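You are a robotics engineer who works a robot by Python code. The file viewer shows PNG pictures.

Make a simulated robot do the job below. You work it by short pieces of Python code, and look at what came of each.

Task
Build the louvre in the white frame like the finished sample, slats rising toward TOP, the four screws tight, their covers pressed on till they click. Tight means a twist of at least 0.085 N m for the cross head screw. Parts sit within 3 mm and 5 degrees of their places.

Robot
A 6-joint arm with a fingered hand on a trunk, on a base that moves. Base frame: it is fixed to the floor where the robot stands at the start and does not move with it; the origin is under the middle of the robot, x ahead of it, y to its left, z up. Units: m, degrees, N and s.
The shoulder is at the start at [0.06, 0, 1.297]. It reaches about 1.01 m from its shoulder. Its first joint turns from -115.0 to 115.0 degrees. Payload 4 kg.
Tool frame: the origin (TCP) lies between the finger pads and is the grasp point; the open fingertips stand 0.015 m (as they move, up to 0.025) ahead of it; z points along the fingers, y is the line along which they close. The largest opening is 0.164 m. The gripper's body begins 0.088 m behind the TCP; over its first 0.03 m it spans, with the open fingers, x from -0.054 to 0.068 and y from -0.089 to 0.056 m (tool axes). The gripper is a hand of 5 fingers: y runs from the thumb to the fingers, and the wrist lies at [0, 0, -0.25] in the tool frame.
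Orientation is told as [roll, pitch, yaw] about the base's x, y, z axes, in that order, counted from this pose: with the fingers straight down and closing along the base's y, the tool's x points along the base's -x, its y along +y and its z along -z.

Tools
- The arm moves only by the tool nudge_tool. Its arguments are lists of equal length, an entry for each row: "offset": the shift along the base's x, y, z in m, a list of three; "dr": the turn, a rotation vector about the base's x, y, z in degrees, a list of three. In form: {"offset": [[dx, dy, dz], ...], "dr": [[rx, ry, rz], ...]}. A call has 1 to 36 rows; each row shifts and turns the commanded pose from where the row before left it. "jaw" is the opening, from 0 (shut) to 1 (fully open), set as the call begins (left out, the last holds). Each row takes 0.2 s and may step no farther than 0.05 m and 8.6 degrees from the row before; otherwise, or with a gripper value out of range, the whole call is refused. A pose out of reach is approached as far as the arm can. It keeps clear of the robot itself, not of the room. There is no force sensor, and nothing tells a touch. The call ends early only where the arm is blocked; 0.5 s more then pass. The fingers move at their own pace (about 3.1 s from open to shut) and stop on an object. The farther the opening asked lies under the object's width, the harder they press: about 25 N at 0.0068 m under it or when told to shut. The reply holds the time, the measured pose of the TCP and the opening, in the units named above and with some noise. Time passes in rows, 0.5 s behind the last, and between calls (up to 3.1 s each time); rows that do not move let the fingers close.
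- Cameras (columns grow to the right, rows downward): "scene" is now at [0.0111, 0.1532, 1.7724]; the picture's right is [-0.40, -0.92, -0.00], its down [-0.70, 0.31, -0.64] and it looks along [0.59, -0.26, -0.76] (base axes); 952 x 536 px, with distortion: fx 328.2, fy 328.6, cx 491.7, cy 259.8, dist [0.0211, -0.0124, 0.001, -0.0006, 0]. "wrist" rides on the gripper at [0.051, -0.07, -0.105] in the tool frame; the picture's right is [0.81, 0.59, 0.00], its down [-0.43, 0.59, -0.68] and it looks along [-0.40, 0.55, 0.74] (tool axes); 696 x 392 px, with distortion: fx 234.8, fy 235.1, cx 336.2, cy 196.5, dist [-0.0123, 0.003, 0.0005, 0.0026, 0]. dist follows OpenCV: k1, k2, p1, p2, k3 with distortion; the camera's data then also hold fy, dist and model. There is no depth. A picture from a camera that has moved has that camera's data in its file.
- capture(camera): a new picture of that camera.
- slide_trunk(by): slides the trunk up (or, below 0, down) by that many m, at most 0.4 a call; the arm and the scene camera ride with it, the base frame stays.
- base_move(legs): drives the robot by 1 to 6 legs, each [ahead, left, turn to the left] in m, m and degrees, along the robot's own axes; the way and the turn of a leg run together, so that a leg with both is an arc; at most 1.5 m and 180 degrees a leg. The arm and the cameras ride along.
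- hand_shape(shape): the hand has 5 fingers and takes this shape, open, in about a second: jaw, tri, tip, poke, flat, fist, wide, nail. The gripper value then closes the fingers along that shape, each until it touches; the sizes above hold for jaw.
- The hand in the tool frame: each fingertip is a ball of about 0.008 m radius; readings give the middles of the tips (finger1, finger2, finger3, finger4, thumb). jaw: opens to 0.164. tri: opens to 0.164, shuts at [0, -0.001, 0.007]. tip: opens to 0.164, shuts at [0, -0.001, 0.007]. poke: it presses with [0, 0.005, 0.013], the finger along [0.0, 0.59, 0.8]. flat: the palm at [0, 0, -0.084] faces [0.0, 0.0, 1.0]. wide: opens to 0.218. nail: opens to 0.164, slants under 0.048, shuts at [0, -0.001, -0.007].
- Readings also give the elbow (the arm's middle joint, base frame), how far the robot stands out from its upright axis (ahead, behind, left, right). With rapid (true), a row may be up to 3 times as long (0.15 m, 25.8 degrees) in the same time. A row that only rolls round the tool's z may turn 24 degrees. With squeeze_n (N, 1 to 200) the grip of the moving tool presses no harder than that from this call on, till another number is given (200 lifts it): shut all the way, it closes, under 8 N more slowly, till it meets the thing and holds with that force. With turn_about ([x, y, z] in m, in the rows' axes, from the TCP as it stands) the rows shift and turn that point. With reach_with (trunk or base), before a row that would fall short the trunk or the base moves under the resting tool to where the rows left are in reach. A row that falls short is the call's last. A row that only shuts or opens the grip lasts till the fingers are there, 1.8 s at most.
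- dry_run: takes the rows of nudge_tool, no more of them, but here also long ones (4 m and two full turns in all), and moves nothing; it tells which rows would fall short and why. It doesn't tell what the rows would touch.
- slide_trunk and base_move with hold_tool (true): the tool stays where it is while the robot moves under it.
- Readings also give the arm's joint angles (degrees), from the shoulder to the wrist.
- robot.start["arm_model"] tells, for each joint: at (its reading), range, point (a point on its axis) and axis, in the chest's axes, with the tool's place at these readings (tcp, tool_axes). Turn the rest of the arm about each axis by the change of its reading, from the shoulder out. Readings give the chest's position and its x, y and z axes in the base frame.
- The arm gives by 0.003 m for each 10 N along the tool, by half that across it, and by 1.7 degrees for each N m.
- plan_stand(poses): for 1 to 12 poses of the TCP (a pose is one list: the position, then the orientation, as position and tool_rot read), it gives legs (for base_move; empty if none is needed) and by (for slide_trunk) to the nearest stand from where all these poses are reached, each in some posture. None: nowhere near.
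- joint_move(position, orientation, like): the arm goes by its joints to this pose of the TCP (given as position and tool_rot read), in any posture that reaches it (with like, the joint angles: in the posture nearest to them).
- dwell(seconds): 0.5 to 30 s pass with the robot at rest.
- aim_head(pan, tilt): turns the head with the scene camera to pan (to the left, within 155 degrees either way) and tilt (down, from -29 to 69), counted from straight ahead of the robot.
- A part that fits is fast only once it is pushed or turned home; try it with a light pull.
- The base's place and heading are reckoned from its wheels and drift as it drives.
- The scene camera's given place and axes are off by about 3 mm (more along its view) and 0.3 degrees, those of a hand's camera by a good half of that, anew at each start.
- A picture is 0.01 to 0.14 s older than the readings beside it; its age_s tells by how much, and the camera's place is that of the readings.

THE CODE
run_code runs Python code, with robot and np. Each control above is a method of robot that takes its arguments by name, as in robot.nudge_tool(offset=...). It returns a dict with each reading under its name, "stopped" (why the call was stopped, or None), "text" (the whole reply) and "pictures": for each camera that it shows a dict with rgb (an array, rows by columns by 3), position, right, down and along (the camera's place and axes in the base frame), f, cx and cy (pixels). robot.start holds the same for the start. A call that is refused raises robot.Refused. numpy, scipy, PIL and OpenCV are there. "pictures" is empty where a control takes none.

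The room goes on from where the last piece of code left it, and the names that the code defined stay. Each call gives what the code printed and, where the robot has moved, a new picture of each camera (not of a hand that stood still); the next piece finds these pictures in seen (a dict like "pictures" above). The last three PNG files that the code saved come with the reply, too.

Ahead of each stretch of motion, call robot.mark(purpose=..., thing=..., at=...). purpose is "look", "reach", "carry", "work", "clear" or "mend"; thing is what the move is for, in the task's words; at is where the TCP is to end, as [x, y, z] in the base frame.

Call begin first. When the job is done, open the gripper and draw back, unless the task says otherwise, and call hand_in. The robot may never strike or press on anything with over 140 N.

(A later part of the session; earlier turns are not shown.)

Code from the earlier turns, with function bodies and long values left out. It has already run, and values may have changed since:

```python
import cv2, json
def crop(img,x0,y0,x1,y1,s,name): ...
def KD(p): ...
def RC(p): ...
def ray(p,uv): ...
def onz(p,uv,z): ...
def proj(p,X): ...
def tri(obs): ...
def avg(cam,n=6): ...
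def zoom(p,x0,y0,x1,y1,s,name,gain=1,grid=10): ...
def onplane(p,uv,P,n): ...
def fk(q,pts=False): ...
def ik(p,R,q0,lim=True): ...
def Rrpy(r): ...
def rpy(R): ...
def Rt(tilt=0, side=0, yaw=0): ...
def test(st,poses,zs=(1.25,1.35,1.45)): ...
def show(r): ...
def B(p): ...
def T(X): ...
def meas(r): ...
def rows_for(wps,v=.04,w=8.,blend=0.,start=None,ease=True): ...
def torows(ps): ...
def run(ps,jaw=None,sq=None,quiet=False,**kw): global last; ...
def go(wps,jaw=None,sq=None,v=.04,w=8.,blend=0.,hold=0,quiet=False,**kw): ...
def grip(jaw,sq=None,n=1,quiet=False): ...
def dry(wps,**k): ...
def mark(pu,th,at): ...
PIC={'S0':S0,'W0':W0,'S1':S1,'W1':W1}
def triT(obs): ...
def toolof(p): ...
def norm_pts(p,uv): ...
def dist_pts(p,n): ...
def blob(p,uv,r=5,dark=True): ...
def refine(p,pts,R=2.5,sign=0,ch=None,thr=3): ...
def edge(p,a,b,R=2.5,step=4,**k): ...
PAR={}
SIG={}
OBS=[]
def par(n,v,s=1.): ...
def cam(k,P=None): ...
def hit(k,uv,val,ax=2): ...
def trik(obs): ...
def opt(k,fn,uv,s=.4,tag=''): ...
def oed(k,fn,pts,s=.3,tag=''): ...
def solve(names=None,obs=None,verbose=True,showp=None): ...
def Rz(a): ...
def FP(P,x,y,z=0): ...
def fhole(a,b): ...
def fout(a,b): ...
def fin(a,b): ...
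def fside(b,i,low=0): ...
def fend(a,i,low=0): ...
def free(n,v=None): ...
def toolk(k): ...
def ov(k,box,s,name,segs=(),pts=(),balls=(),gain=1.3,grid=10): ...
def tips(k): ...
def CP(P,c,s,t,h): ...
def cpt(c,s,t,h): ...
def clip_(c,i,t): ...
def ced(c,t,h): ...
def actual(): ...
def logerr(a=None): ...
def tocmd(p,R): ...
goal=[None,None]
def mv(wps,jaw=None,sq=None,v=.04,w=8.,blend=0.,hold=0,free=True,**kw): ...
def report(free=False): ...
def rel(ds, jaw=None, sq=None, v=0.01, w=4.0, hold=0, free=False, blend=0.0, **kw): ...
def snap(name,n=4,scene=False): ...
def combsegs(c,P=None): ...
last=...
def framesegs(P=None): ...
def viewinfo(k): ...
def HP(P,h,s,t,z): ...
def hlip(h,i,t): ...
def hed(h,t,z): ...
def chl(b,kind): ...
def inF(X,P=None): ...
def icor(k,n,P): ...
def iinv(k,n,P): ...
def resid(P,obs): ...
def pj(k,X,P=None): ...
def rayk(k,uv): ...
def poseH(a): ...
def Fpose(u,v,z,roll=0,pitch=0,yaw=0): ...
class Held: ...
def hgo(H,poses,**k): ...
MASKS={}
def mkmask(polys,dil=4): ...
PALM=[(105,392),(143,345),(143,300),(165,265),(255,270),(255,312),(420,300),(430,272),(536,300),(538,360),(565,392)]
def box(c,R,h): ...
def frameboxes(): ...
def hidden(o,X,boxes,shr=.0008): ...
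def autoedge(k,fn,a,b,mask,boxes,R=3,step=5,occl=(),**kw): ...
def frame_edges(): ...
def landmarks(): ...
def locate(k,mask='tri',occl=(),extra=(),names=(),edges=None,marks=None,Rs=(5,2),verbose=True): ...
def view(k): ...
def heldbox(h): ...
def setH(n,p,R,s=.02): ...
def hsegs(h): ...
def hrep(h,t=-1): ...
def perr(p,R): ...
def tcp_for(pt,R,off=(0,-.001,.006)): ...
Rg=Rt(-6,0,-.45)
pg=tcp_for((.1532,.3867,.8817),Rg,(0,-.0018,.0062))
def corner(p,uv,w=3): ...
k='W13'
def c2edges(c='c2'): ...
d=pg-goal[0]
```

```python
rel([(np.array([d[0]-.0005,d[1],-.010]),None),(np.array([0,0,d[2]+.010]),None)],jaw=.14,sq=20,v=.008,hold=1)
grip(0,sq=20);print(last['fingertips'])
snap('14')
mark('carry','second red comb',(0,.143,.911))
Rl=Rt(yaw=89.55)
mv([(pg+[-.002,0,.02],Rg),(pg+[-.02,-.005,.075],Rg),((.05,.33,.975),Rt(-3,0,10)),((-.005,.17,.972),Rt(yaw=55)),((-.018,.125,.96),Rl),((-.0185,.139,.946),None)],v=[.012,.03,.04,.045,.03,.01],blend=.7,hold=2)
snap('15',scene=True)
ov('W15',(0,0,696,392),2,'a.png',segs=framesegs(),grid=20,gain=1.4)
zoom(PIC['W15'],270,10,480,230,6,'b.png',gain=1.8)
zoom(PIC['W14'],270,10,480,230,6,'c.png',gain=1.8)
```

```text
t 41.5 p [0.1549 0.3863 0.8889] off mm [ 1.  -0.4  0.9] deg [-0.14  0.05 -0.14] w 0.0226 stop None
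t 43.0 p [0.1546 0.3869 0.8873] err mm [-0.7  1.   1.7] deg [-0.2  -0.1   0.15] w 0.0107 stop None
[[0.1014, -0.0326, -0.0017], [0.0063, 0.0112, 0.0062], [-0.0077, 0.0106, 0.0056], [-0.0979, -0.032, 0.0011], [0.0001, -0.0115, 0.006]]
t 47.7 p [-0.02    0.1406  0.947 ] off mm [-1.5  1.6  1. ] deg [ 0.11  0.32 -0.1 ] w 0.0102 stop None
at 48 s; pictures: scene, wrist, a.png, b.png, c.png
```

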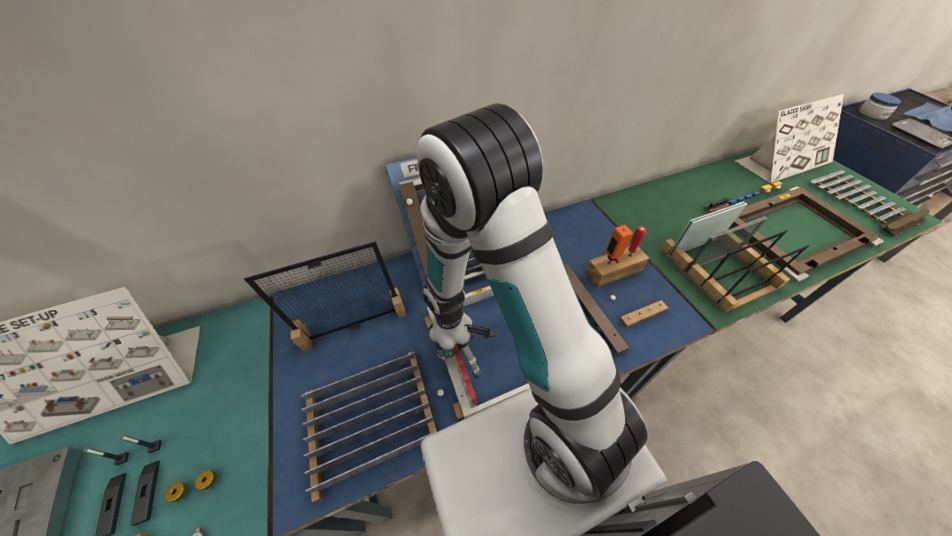

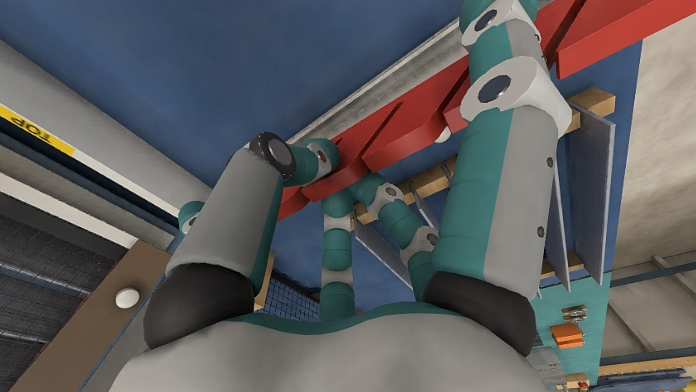

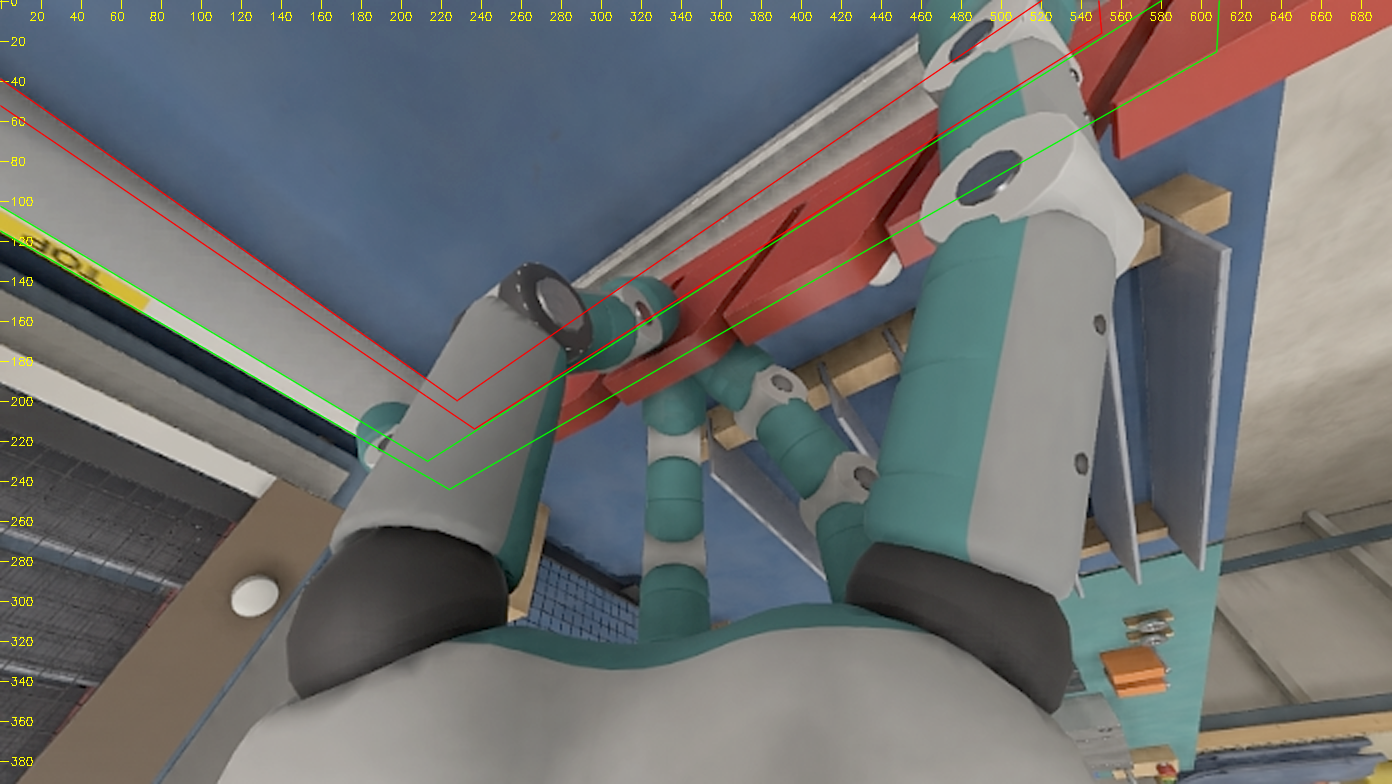

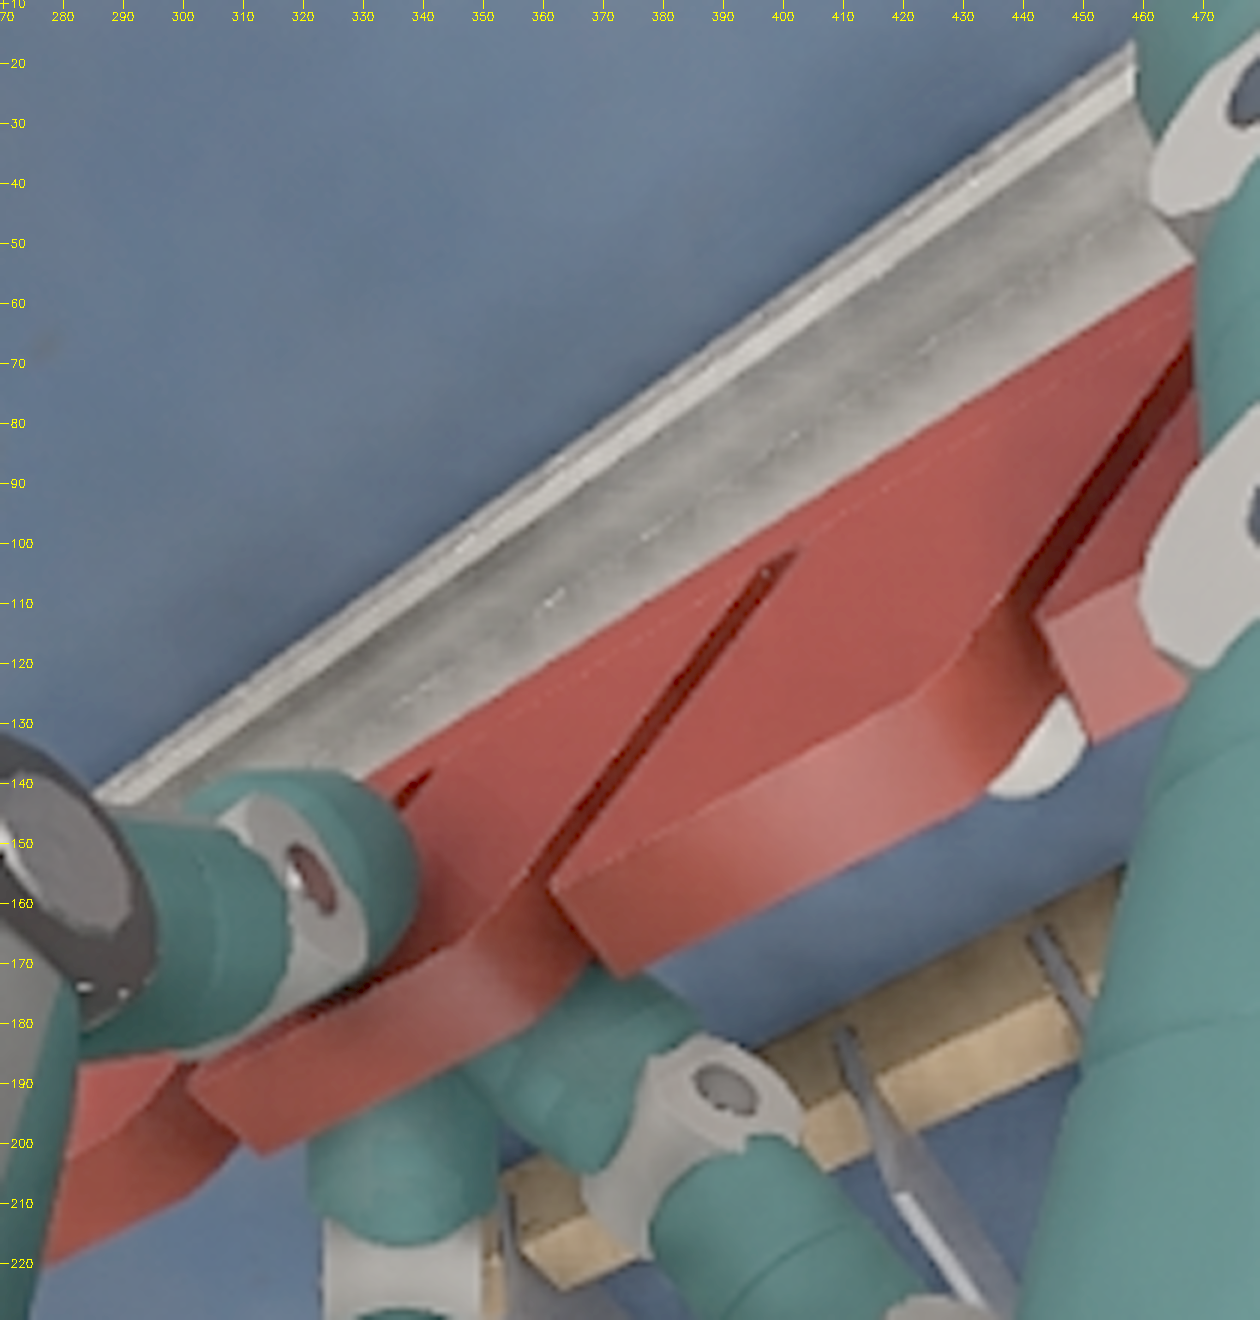

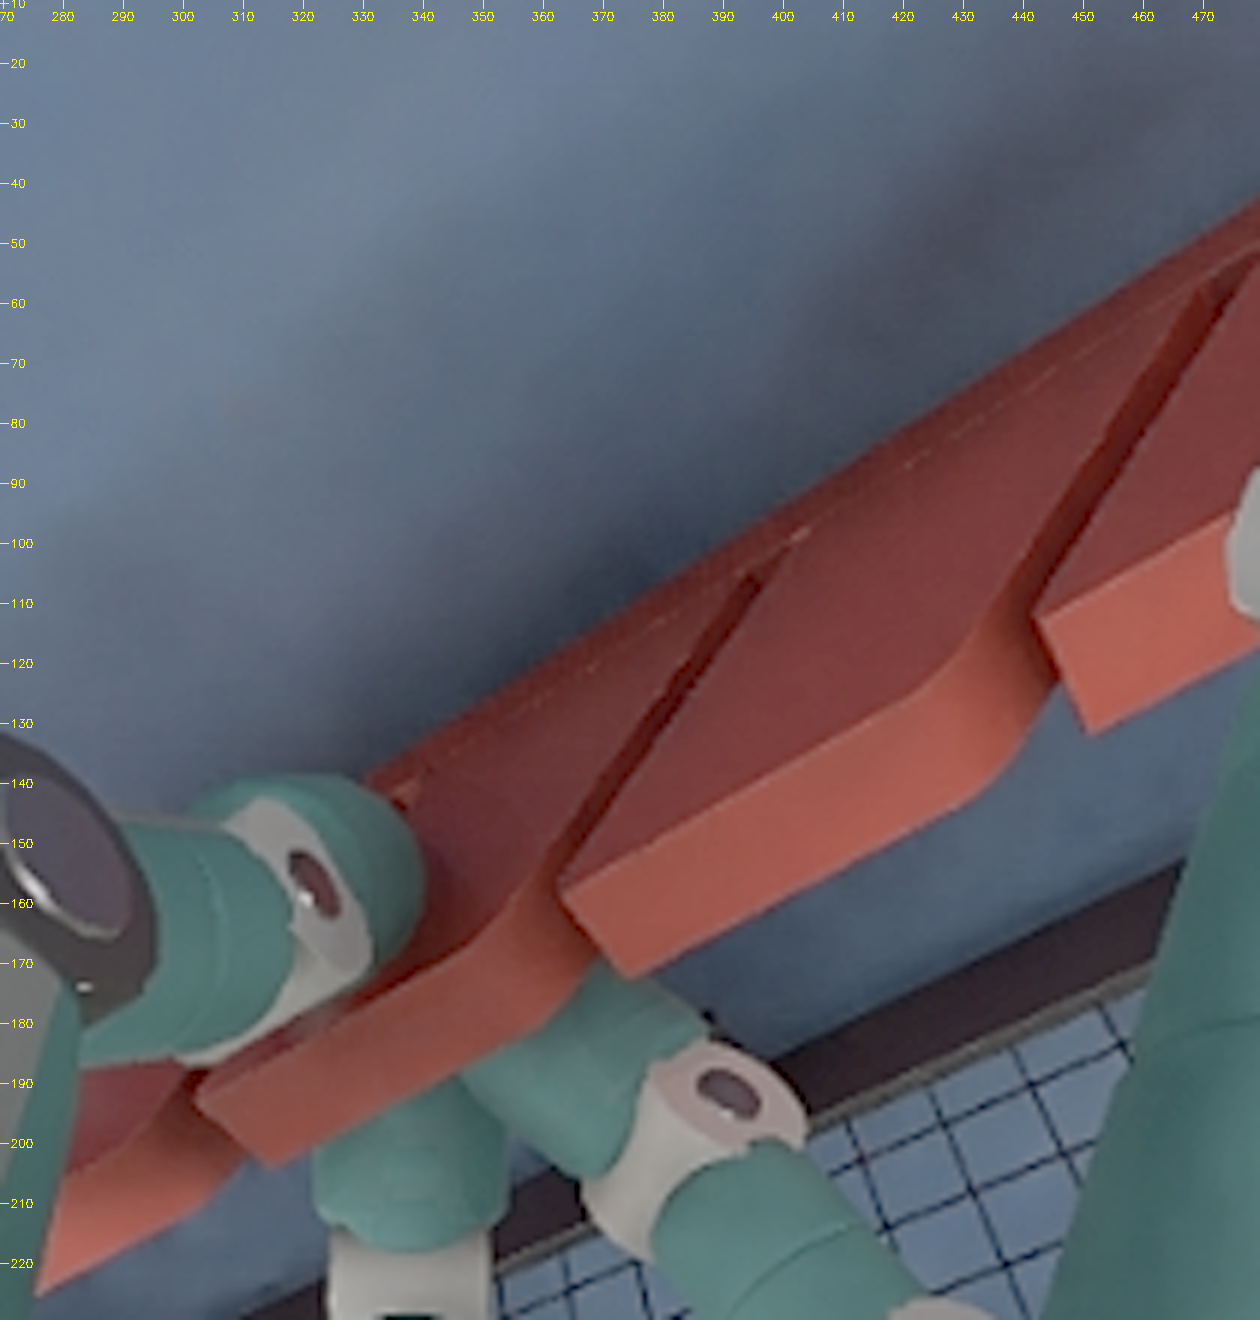

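```python
def hedges(h,face):
    def f():
        L,t,z=PAR['cd'][:3];E=[]
        for i in range(7):
            s=PAR['cd'][3]+i*PAR['cd'][4]
            for tt in(-1,1): E.append((hed(h,tt,1),HP(PAR,h,s-.029,tt*t,z),HP(PAR,h,s-.001,tt*t,z),'top',{}))
            E.append(((lambda i:lambda P:(hlip(h,i,-1)(P),hlip(h,i,1)(P)))(i),HP(PAR,h,s,-t,z),HP(PAR,h,s,t,z),'lip',{'step':2.5}))
        E.append((hed(h,face,0),HP(PAR,h,-L,face*t,0),HP(PAR,h,L,face*t,0),'foot',{}))
        return E
    return f
k='W15';setH('h15',*Fpose(0,138,12))
for i,t,uv in [(3,-1,(300.3,190)),(3,1,(313,202.2)),(2,-1,(361.2,157.3)),(2,1,(373.3,172.5)),(1,-1,(443.2,113.3)),(1,1,(451.7,133.3)),(0,1,(559.5,78.5))]: opt(k,hlip('h15',i,t),uv,.5,'lip')
solve(['vW15','h15'],[o for o in OBS if o[1]==k],verbose=False)
def fe15():
    E=frame_edges();d=PAR['Fd']
    for kind in 'bo': a,b=chl(1,kind)(PAR);E.append((chl(1,kind),a,b,'ch'+kind))
    E.append((fend(1,2,1),FP(PAR,d[2],-.12,-d[6]),FP(PAR,d[2],.12,-d[6]),'fb'))
    return E
locate(k,'tri',occl=lambda:[heldbox('h15')],extra=hedges('h15',-1),names=['h15'],edges=fe15,Rs=(3,2,1.5))
hrep('h15',1)
ov('W15',(200,0,696,260),2.8,'a.png',segs=hsegs('h15')+[chl(1,c)(PAR)+((0,255,255),) for c in 'bo'],grid=20,gain=1.4)
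```

```text
vW15 [-0.4 -0.3  0.3  0.1  0.4 -0.7] +- [0.7 0.4 0.8 1.7 1.9 1.4]
h15 [-11.2 137.9 908.8 -17.9  42.8 -15.5] +- [0.8 0.3 0.6 3.5 2.9 2.3]
W15 lip [0.2 1.1] | W15 lip [0.  1.1] | W15 @chb -0.5/0.2 | W15 @cho 0.5/0.1
used [('lip', 2), ('lip', 2), ('lip', 2), ('lip', 2), ('lip', 2), ('lip', 2), ('lip', 2), ('@eo1', 39), ('@ei1', 37), ('@chb', 40), ('@cho', 36), ('@fb', 49), ('@top', 19), ('@top', 22), ('@lip', 9), ('@lip', 6), ('@top', 10), ('@top', 8), ('@lip', 3), ('@top', 3), ('@foot', 28)]
tool [-0.0197  0.1404  0.9466] vs cmd [-1.1  1.8  1.6] [-0.    0.32  0.04] vs read [ 1.2  1.7 -0.7]
[array([-158.4,  142.8,   20.4]), array([-156.7,  143.5,   59.4])]
[array([156.1, 139.9,   6.9]), array([157.8, 140.6,  45.9])]
at 48 s; pictures: a.png
```

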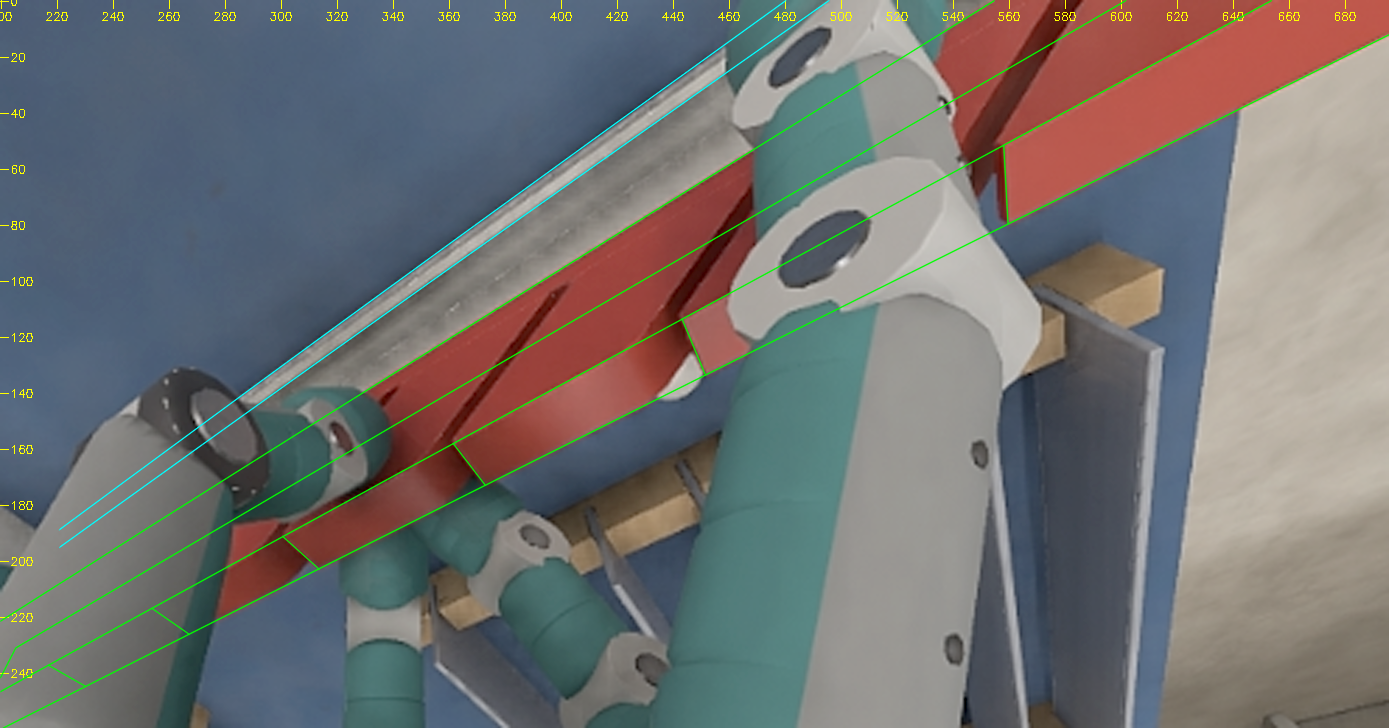

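```python
k='W14';setH('h14',np.array([.1532,.3777,.849]),Rz(-np.pi/2-.008)@cv2.Rodrigues(np.array([.05,0,0]))[0]);SIG['h14'][1][3]=.1
for i,t,uv in [(3,-1,(302,192.5)),(3,1,(314.8,204.3)),(2,-1,(362.7,159)),(2,1,(374.5,172.8)),(1,-1,(442.3,112.3)),(1,1,(451.2,132))]: opt(k,hlip('h14',i,t),uv,.5,'lip')
solve(['vW14','h14'],[o for o in OBS if o[1]==k],verbose=False)
MASKS['tri14']=MASKS['tri']|mkmask([[(470,0),(580,0),(590,120),(560,160),(470,110)]])
locate(k,'tri14',occl=lambda:[heldbox('h14'),heldbox('hR')],extra=hedges('h14',-1),names=['h14'],Rs=(3,2,1.5))
for h,k in (('h14','W14'),('h15','W15'),('h7','W7')):
    p,R=poseH(PAR[h]);tp,tR=viewinfo(k);print(h,np.round(tR.T@(p+R[:,2]*.039-tp)*1e3,1),np.round(tR.T@R[:,0],4),np.round(tR.T@R[:,2],4))
```

```text
vW14 [-0.  -1.9  1.   0.8  0.9  0.4] +- [0.9 0.4 1.  1.5 1.5 1.3]
h14 [  156.    377.1   849.     57.5     4.3 -1578.2] +- [0.6 1.2 0.5 3.8 4.6 4. ]
W14 lip [-0.   0.9] | W14 lip [0.6 0.6]
used [('lip', 2), ('lip', 2), ('lip', 2), ('lip', 2), ('lip', 2), ('lip', 2), ('@si-1', 8), ('@so1', 29), ('@si1', 25), ('@eo1', 19), ('@ei1', 19), ('@top', 11), ('@top', 14), ('@lip', 6), ('@top', 11), ('@top', 8), ('@lip', 5), ('@top', 4), ('@foot', 28)]
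tool [0.1545 0.3869 0.8862] vs cmd [-0.8  0.9  0.6] [-0.16 -0.04  0.15] vs read [-0.1 -0.  -1.1]
h14 [-9.9 -0.5 -1.7] [-1.     -0.0009  0.0052] [-0.0053  0.0479 -0.9988]
h15 [-10.1  -1.7  -1.2] [-0.9993 -0.007   0.0371] [-0.0372  0.0192 -0.9991]
h7 [ 9.6 -2.2  0.4] [ 0.9997 -0.0008  0.0235] [ 0.0235 -0.0258 -0.9994]
at 48 s; pictures: none, as the robot has not moved
```

```python
H=Held(*poseH(PAR['h15']),'W15')
hgo(H,[Fpose(-1.5,139,8,1,2.4),Fpose(-1.5,139.5,.5,2,2.4),Fpose(.6,140.3,0,2.5,2.4),Fpose(.6,140.8,-8,3,0),Fpose(.2,141.3,-14,3.5,-.4)],v=[.006,.005,.002,.005,.005],w=1.5,hold=1)
k='W16';snap('16',scene=True);setH('h16',*Fpose(.2,141.3,-14,3.5,0))
locate(k,'tri',occl=lambda:[heldbox('h16')],edges=fe15,Rs=(5,2),verbose=False)
p,R=poseH(PAR['h15']);tp,tR=viewinfo('W15');tp2,tR2=viewinfo(k);Q=tR2@tR.T;setH('h16',tp2+Q@(p-tp),Q@R)
locate(k,'tri',occl=lambda:[heldbox('h16')],extra=hedges('h16',-1),names=['h16'],edges=fe15,Rs=(4,2,1.5))
hrep('h16',1)
ov(k,(200,0,696,260),2.8,'a.png',segs=hsegs('h16')+[chl(1,c)(PAR)+((0,255,255),) for c in 'bo'],grid=20,gain=1.4)
zoom(PIC['S16'],410,290,510,430,8,'b.png',gain=1.3)
```

```text
t 49.6 p [-0.0191  0.1441  0.9203] off mm [1.  0.8 1.9] deg [-0.15 -0.09  0.16] w 0.0102 stop None
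vW16 [-0.2 -1.6  0.9  0.4  0.8 -1.3] +- [0.6 0.3 0.6 1.5 1.8 1.1]
h16 [ -8.3 144.2 881.4  61.9 -36.1  -6.4] +- [0.7 0.3 0.4 3.6 2.9 2.6]
W16 @chb -0.5/0.2 | W16 @cho 0.6/0.1 | W16 @lip 0.0/0.5
used [('@so1', 30), ('@eo1', 37), ('@ei1', 35), ('@chb', 39), ('@cho', 34), ('@fb', 44), ('@top', 18), ('@top', 21), ('@lip', 9), ('@lip', 6), ('@top', 10), ('@top', 9), ('@lip', 3), ('@top', 3), ('@foot', 28)]
tool [-0.0194  0.1437  0.9185] vs cmd [-0.3  2.1  1.7] [-0.19  0.22  0.31] vs read [ 1.  -0.3 -0.2]
[array([-155.6,  147.7,  -19. ]), array([-157. ,  145.3,   20. ])]
[array([158.9, 147.5,  -7.6]), array([157.5, 145. ,  31.3])]
at 50 s; pictures: scene, wrist, a.png, b.png
```

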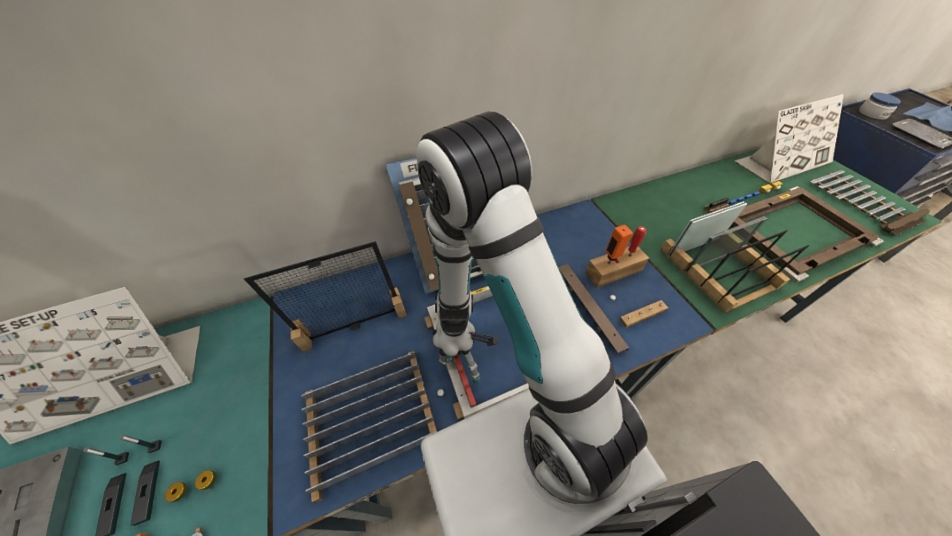

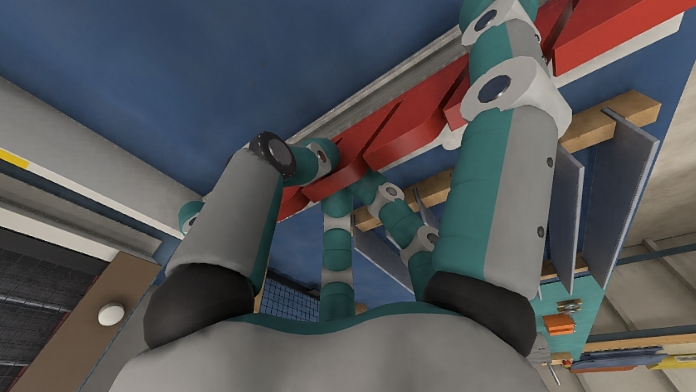

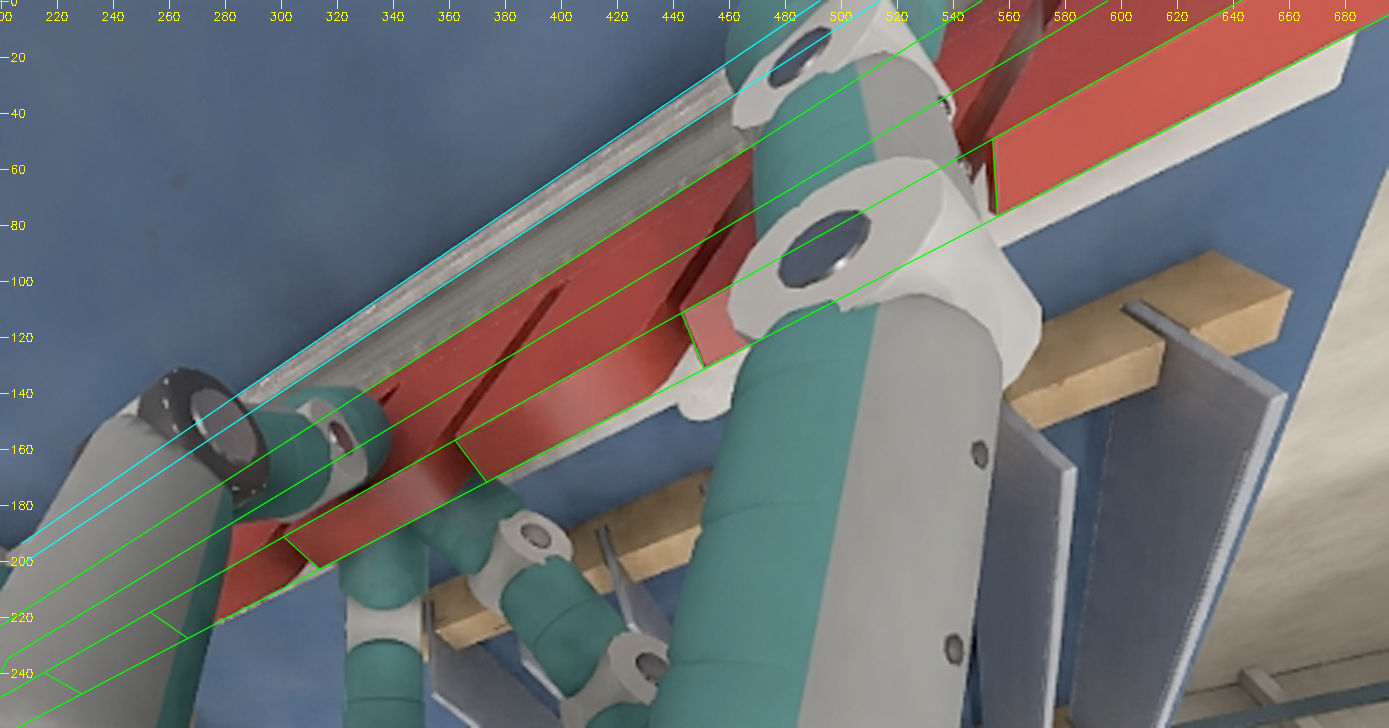

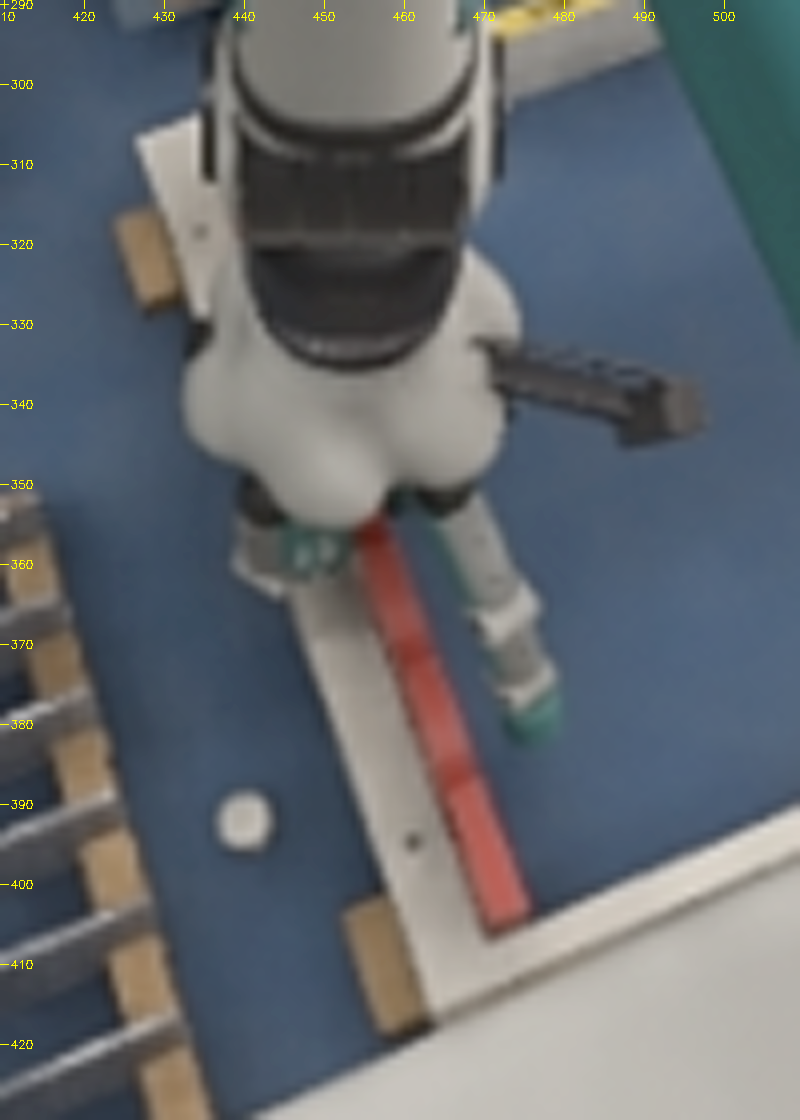

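```python
H=Held(*poseH(PAR['h16']),'W16')
hgo(H,[Fpose(0.1,141.7,-16,3.5,-.6),Fpose(0.1,142.1,-21.5,3.5,0)],v=[.003,.004],w=1.,hold=1)
snap('17')
mark('clear','second red comb',(-.02,.14,.93))
grip(.125)
k='W18';snap('18',scene=True);setH('hL',*Fpose(0,142,-44))
ov(k,(200,0,696,260),2.8,'a.png',grid=20,gain=1.4)
ov('W17',(200,0,696,260),2.8,'c.png',grid=20,gain=1.4)
zoom(PIC['S18'],410,290,510,430,8,'b.png',gain=1.3)
```

```text
t 51.1 p [-0.0193  0.1439  0.9119] off mm [ 0.3 -0.3  0.8] deg [ 0.27 -0.09 -0.24] w 0.0102 stop None
t 52.6 p [-0.0216  0.1438  0.912 ] err mm [-2.3  1.8  2.6] deg [0.13 0.   0.18] w 0.0218 stop None
at 53 s; pictures: scene, wrist, a.png, c.png, b.png
```

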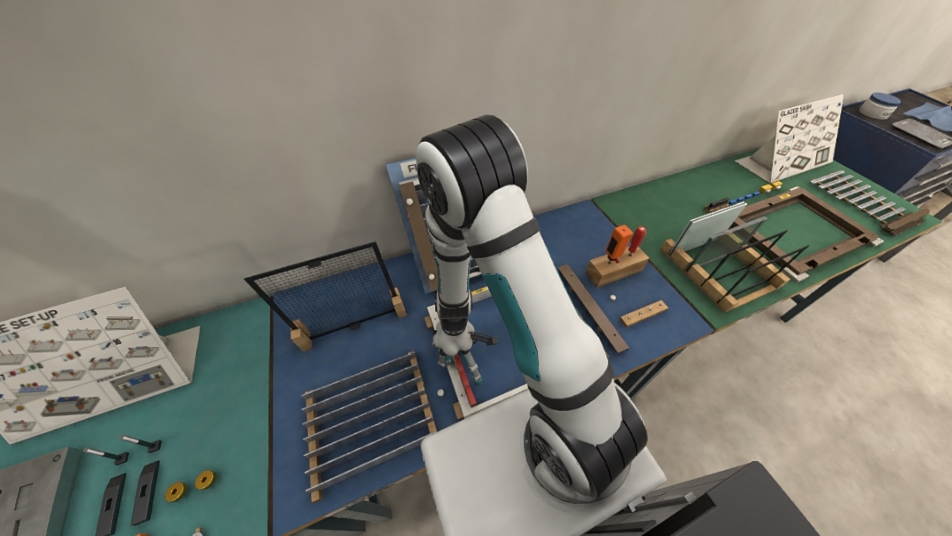

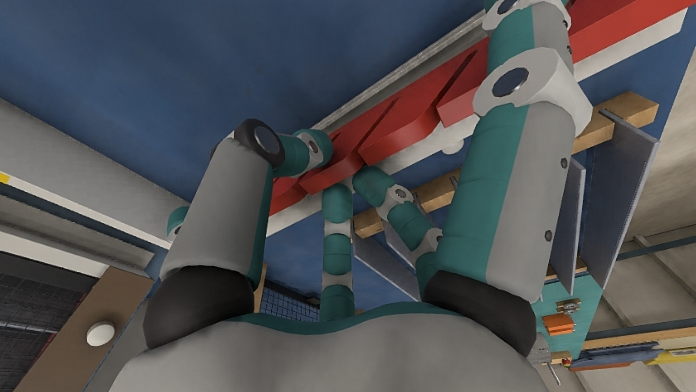

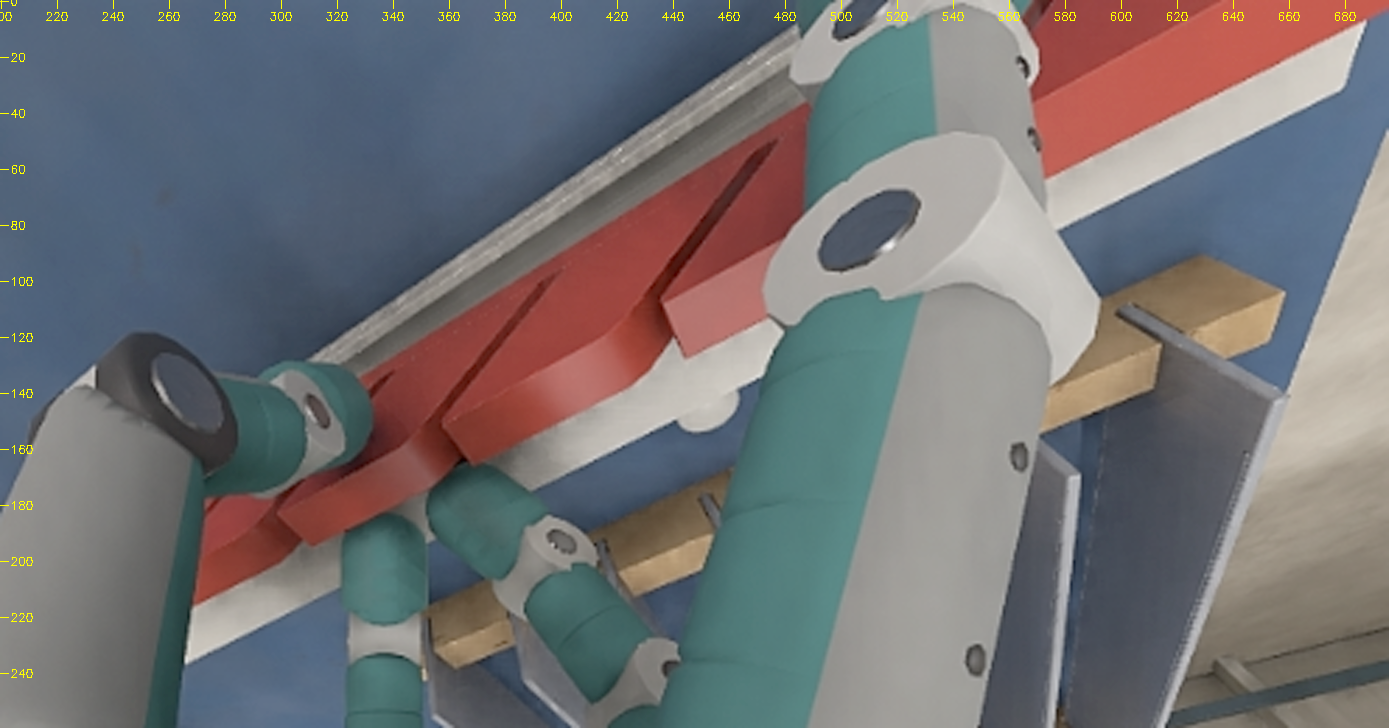

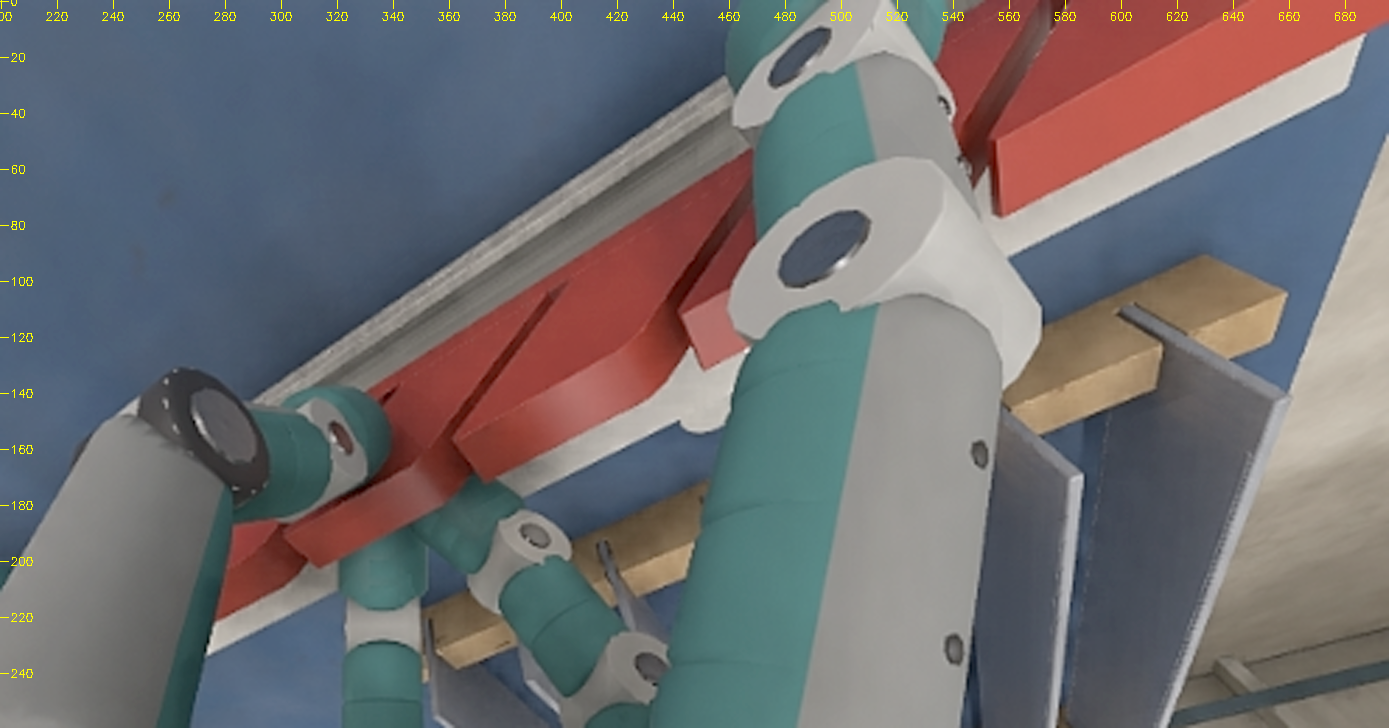

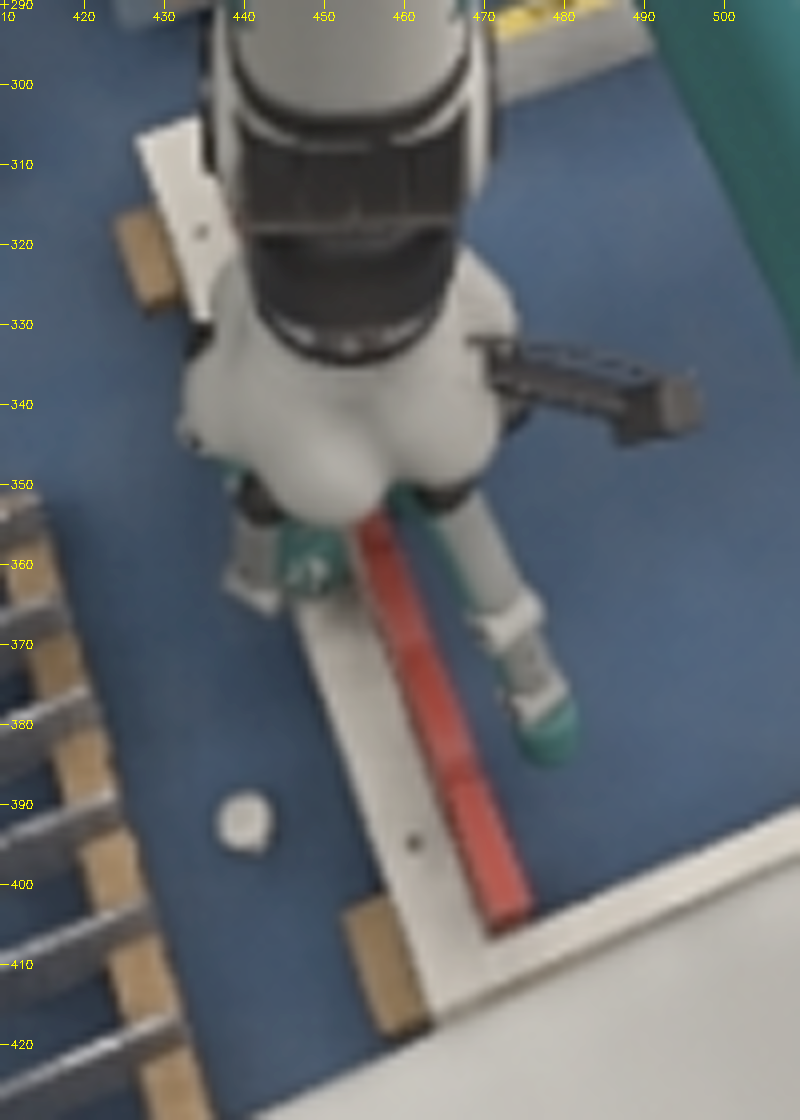

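```python
k='W17';setH('h17',*Fpose(.1,142.1,-21.5,3.5,0))
locate(k,'tri',occl=lambda:[heldbox('h17')],edges=fe15,Rs=(5,2),verbose=False)
locate(k,'tri',occl=lambda:[heldbox('h17')],extra=hedges('h17',-1),names=['h17'],edges=fe15,Rs=(4,2,1.5));hrep('h17',1)
k='W18';setH('h18',*Fpose(.1,142.1,-24,6,0));SIG['h18'][1][3]=.1
MASKS['tri18']=mkmask([PALM,[(143,345),(148,295),(160,262),(212,145),(245,118),(275,122),(290,130),(320,126),(335,145),(330,165),(295,180),(275,182),(262,290),(255,315)],[(319,180),(355,180),(355,325),(319,325)],[(350,170),(370,162),(412,183),(445,230),(440,280),(410,280),(366,205)],[(480,0),(572,0),(575,70),(594,115),(575,145),(536,300),(538,360),(425,300),(428,275),(470,105)],[(165,237),(170,205),(198,200)]])
locate(k,'tri18',occl=lambda:[heldbox('h18')],edges=fe15,Rs=(5,2),verbose=False)
for i,t,uv in [(3,-1,(298.5,182)),(3,1,(311.5,194.3)),(2,-1,(357.3,151)),(2,1,(369,165)),(1,-1,(436,108.5)),(1,1,(444.5,127.5))]: opt(k,hlip('h18',i,t),uv,.6,'lip')
solve(['h18'],[o for o in OBS if o[1]==k],verbose=False)
locate(k,'tri18',occl=lambda:[heldbox('h18')],extra=hedges('h18',-1),names=['h18'],edges=fe15,Rs=(4,2,1.5));hrep('h18',1)
print([np.round(inF(t[0])*1e3,1) for t in tips('W18')])
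ov(k,(200,0,696,260),2.8,'a.png',segs=hsegs('h18'),grid=20,gain=1.4)
```

```text
vW17 [-0.2 -0.6  0.1  0.6  0.6 -1.2] +- [0.6 0.3 0.5 1.5 1.8 1. ]
h17 [ -9.8 144.1 873.6  64.2  11.9  -4.4] +- [0.6 0.3 0.3 3.6 2.8 2.6]
W17 @chb -0.6/0.1 | W17 @cho 0.5/0.1 | W17 @lip 0.1/0.5
used [('@so1', 41), ('@eo1', 36), ('@ei1', 37), ('@chb', 37), ('@cho', 32), ('@fb', 40), ('@top', 18), ('@top', 21), ('@lip', 9), ('@lip', 6), ('@top', 10), ('@top', 8), ('@lip', 4), ('@top', 3), ('@foot', 28)]
tool [-0.0194  0.1435  0.9112] vs cmd [-0.   1.4  1.9] [0.05 0.13 0.15] vs read [ 1.9  0.1 -0.6]
[array([-157.1,  147.1,  -19.1]), array([-156.7,  144.6,   19.8])]
[array([157.6, 147.9, -22.9]), array([158. , 145.4,  16.1])]
vW18 [-0.1 -0.7  0.   0.6  0.8 -1.2] +- [0.6 0.3 0.5 1.5 1.7 1. ]
h18 [-10.  143.8 867.6  69.8  38.3 -11.4] +- [0.6 0.2 0.3 3.6 4.1 3.2]
W18 lip [0.  1.3] | W18 lip [-0.5  0.8] | W18 lip [-0.4  1. ] | W18 @chb -0.6/0.2 | W18 @cho 0.5/0.1
used [('lip', 2), ('lip', 2), ('lip', 2), ('lip', 2), ('lip', 2), ('lip', 2), ('@so1', 38), ('@eo1', 34), ('@ei1', 34), ('@chb', 38), ('@cho', 35), ('@fb', 41), ('@top', 12), ('@top', 15), ('@top', 6), ('@top', 3), ('@lip', 6), ('@top', 10), ('@top', 9), ('@lip', 3), ('@lip', 5), ('@top', 4), ('@foot', 33)]
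tool [-0.0198  0.1439  0.9115] vs cmd [-0.5  1.9  2.1] [0.08 0.08 0.19] vs read [ 1.7  0.1 -0.5]
[array([-157.2,  147.7,  -21. ]), array([-155.7,  145. ,   17.9])]
[array([157.3, 146.6, -33.1]), array([158.8, 143.9,   5.8])]
[array([-108. ,  108.7,   13.2]), array([-21.1, 156. ,  13. ]), array([ -0.3, 155.6,  11.1]), array([ 91.9, 108.9,  16.3]), array([ -9.4, 123.6,  10. ])]
at 53 s; pictures: a.png
```

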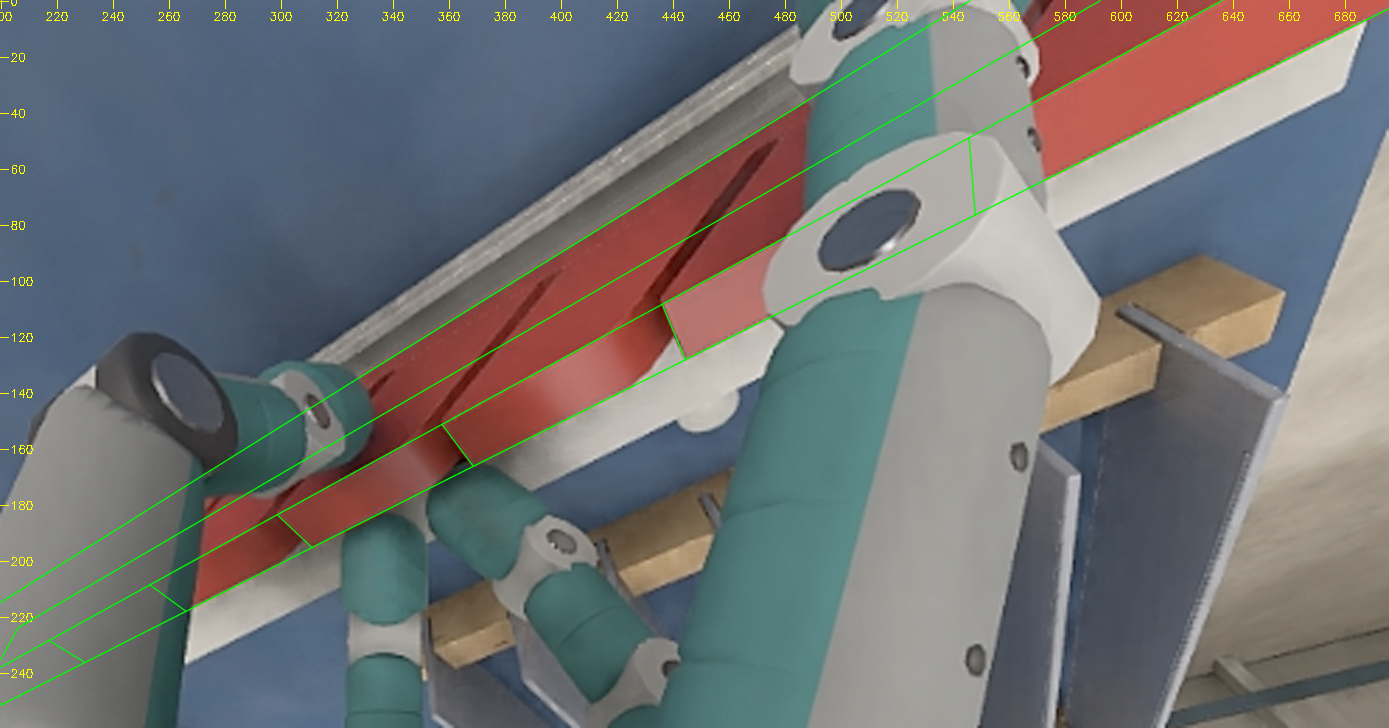

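```python
goal[0],goal[1]=viewinfo('W18')
mark('mend','second red comb',goal[0]+[-.115,-.016,0])
rel([(np.array([0,0,.02]),None),(np.array([-.115,-.016,.002]),[0,2,0]),(np.array([0,0,-.008]),None),(np.array([0,0,-.0165]),None)],v=[.012,.035,.008,.005],blend=.4,hold=1)
k='W19';snap('19',scene=True)
print([np.round(inF(t[0])*1e3,1) for t in tips('W19')])
ov(k,(0,0,696,392),2,'a.png',grid=20,gain=1.4)
zoom(PIC['S19'],410,290,510,430,8,'b.png',gain=1.3)
```

```text
t 54.3 p [-0.1007  0.1319  0.9326] off mm [34.1  4.  23.7] deg [-0.18 -0.41  0.1 ] w 0.0205 stop None
[array([-202.9,   89.8,   47.1]), array([-101.2,  142.5,   32.1]), array([-79.7, 144. ,  31.8]), array([18.9, 94.4, 40.1]), array([-90.6, 110.6,  30.6])]
at 54 s; pictures: scene, wrist, a.png, b.png
```

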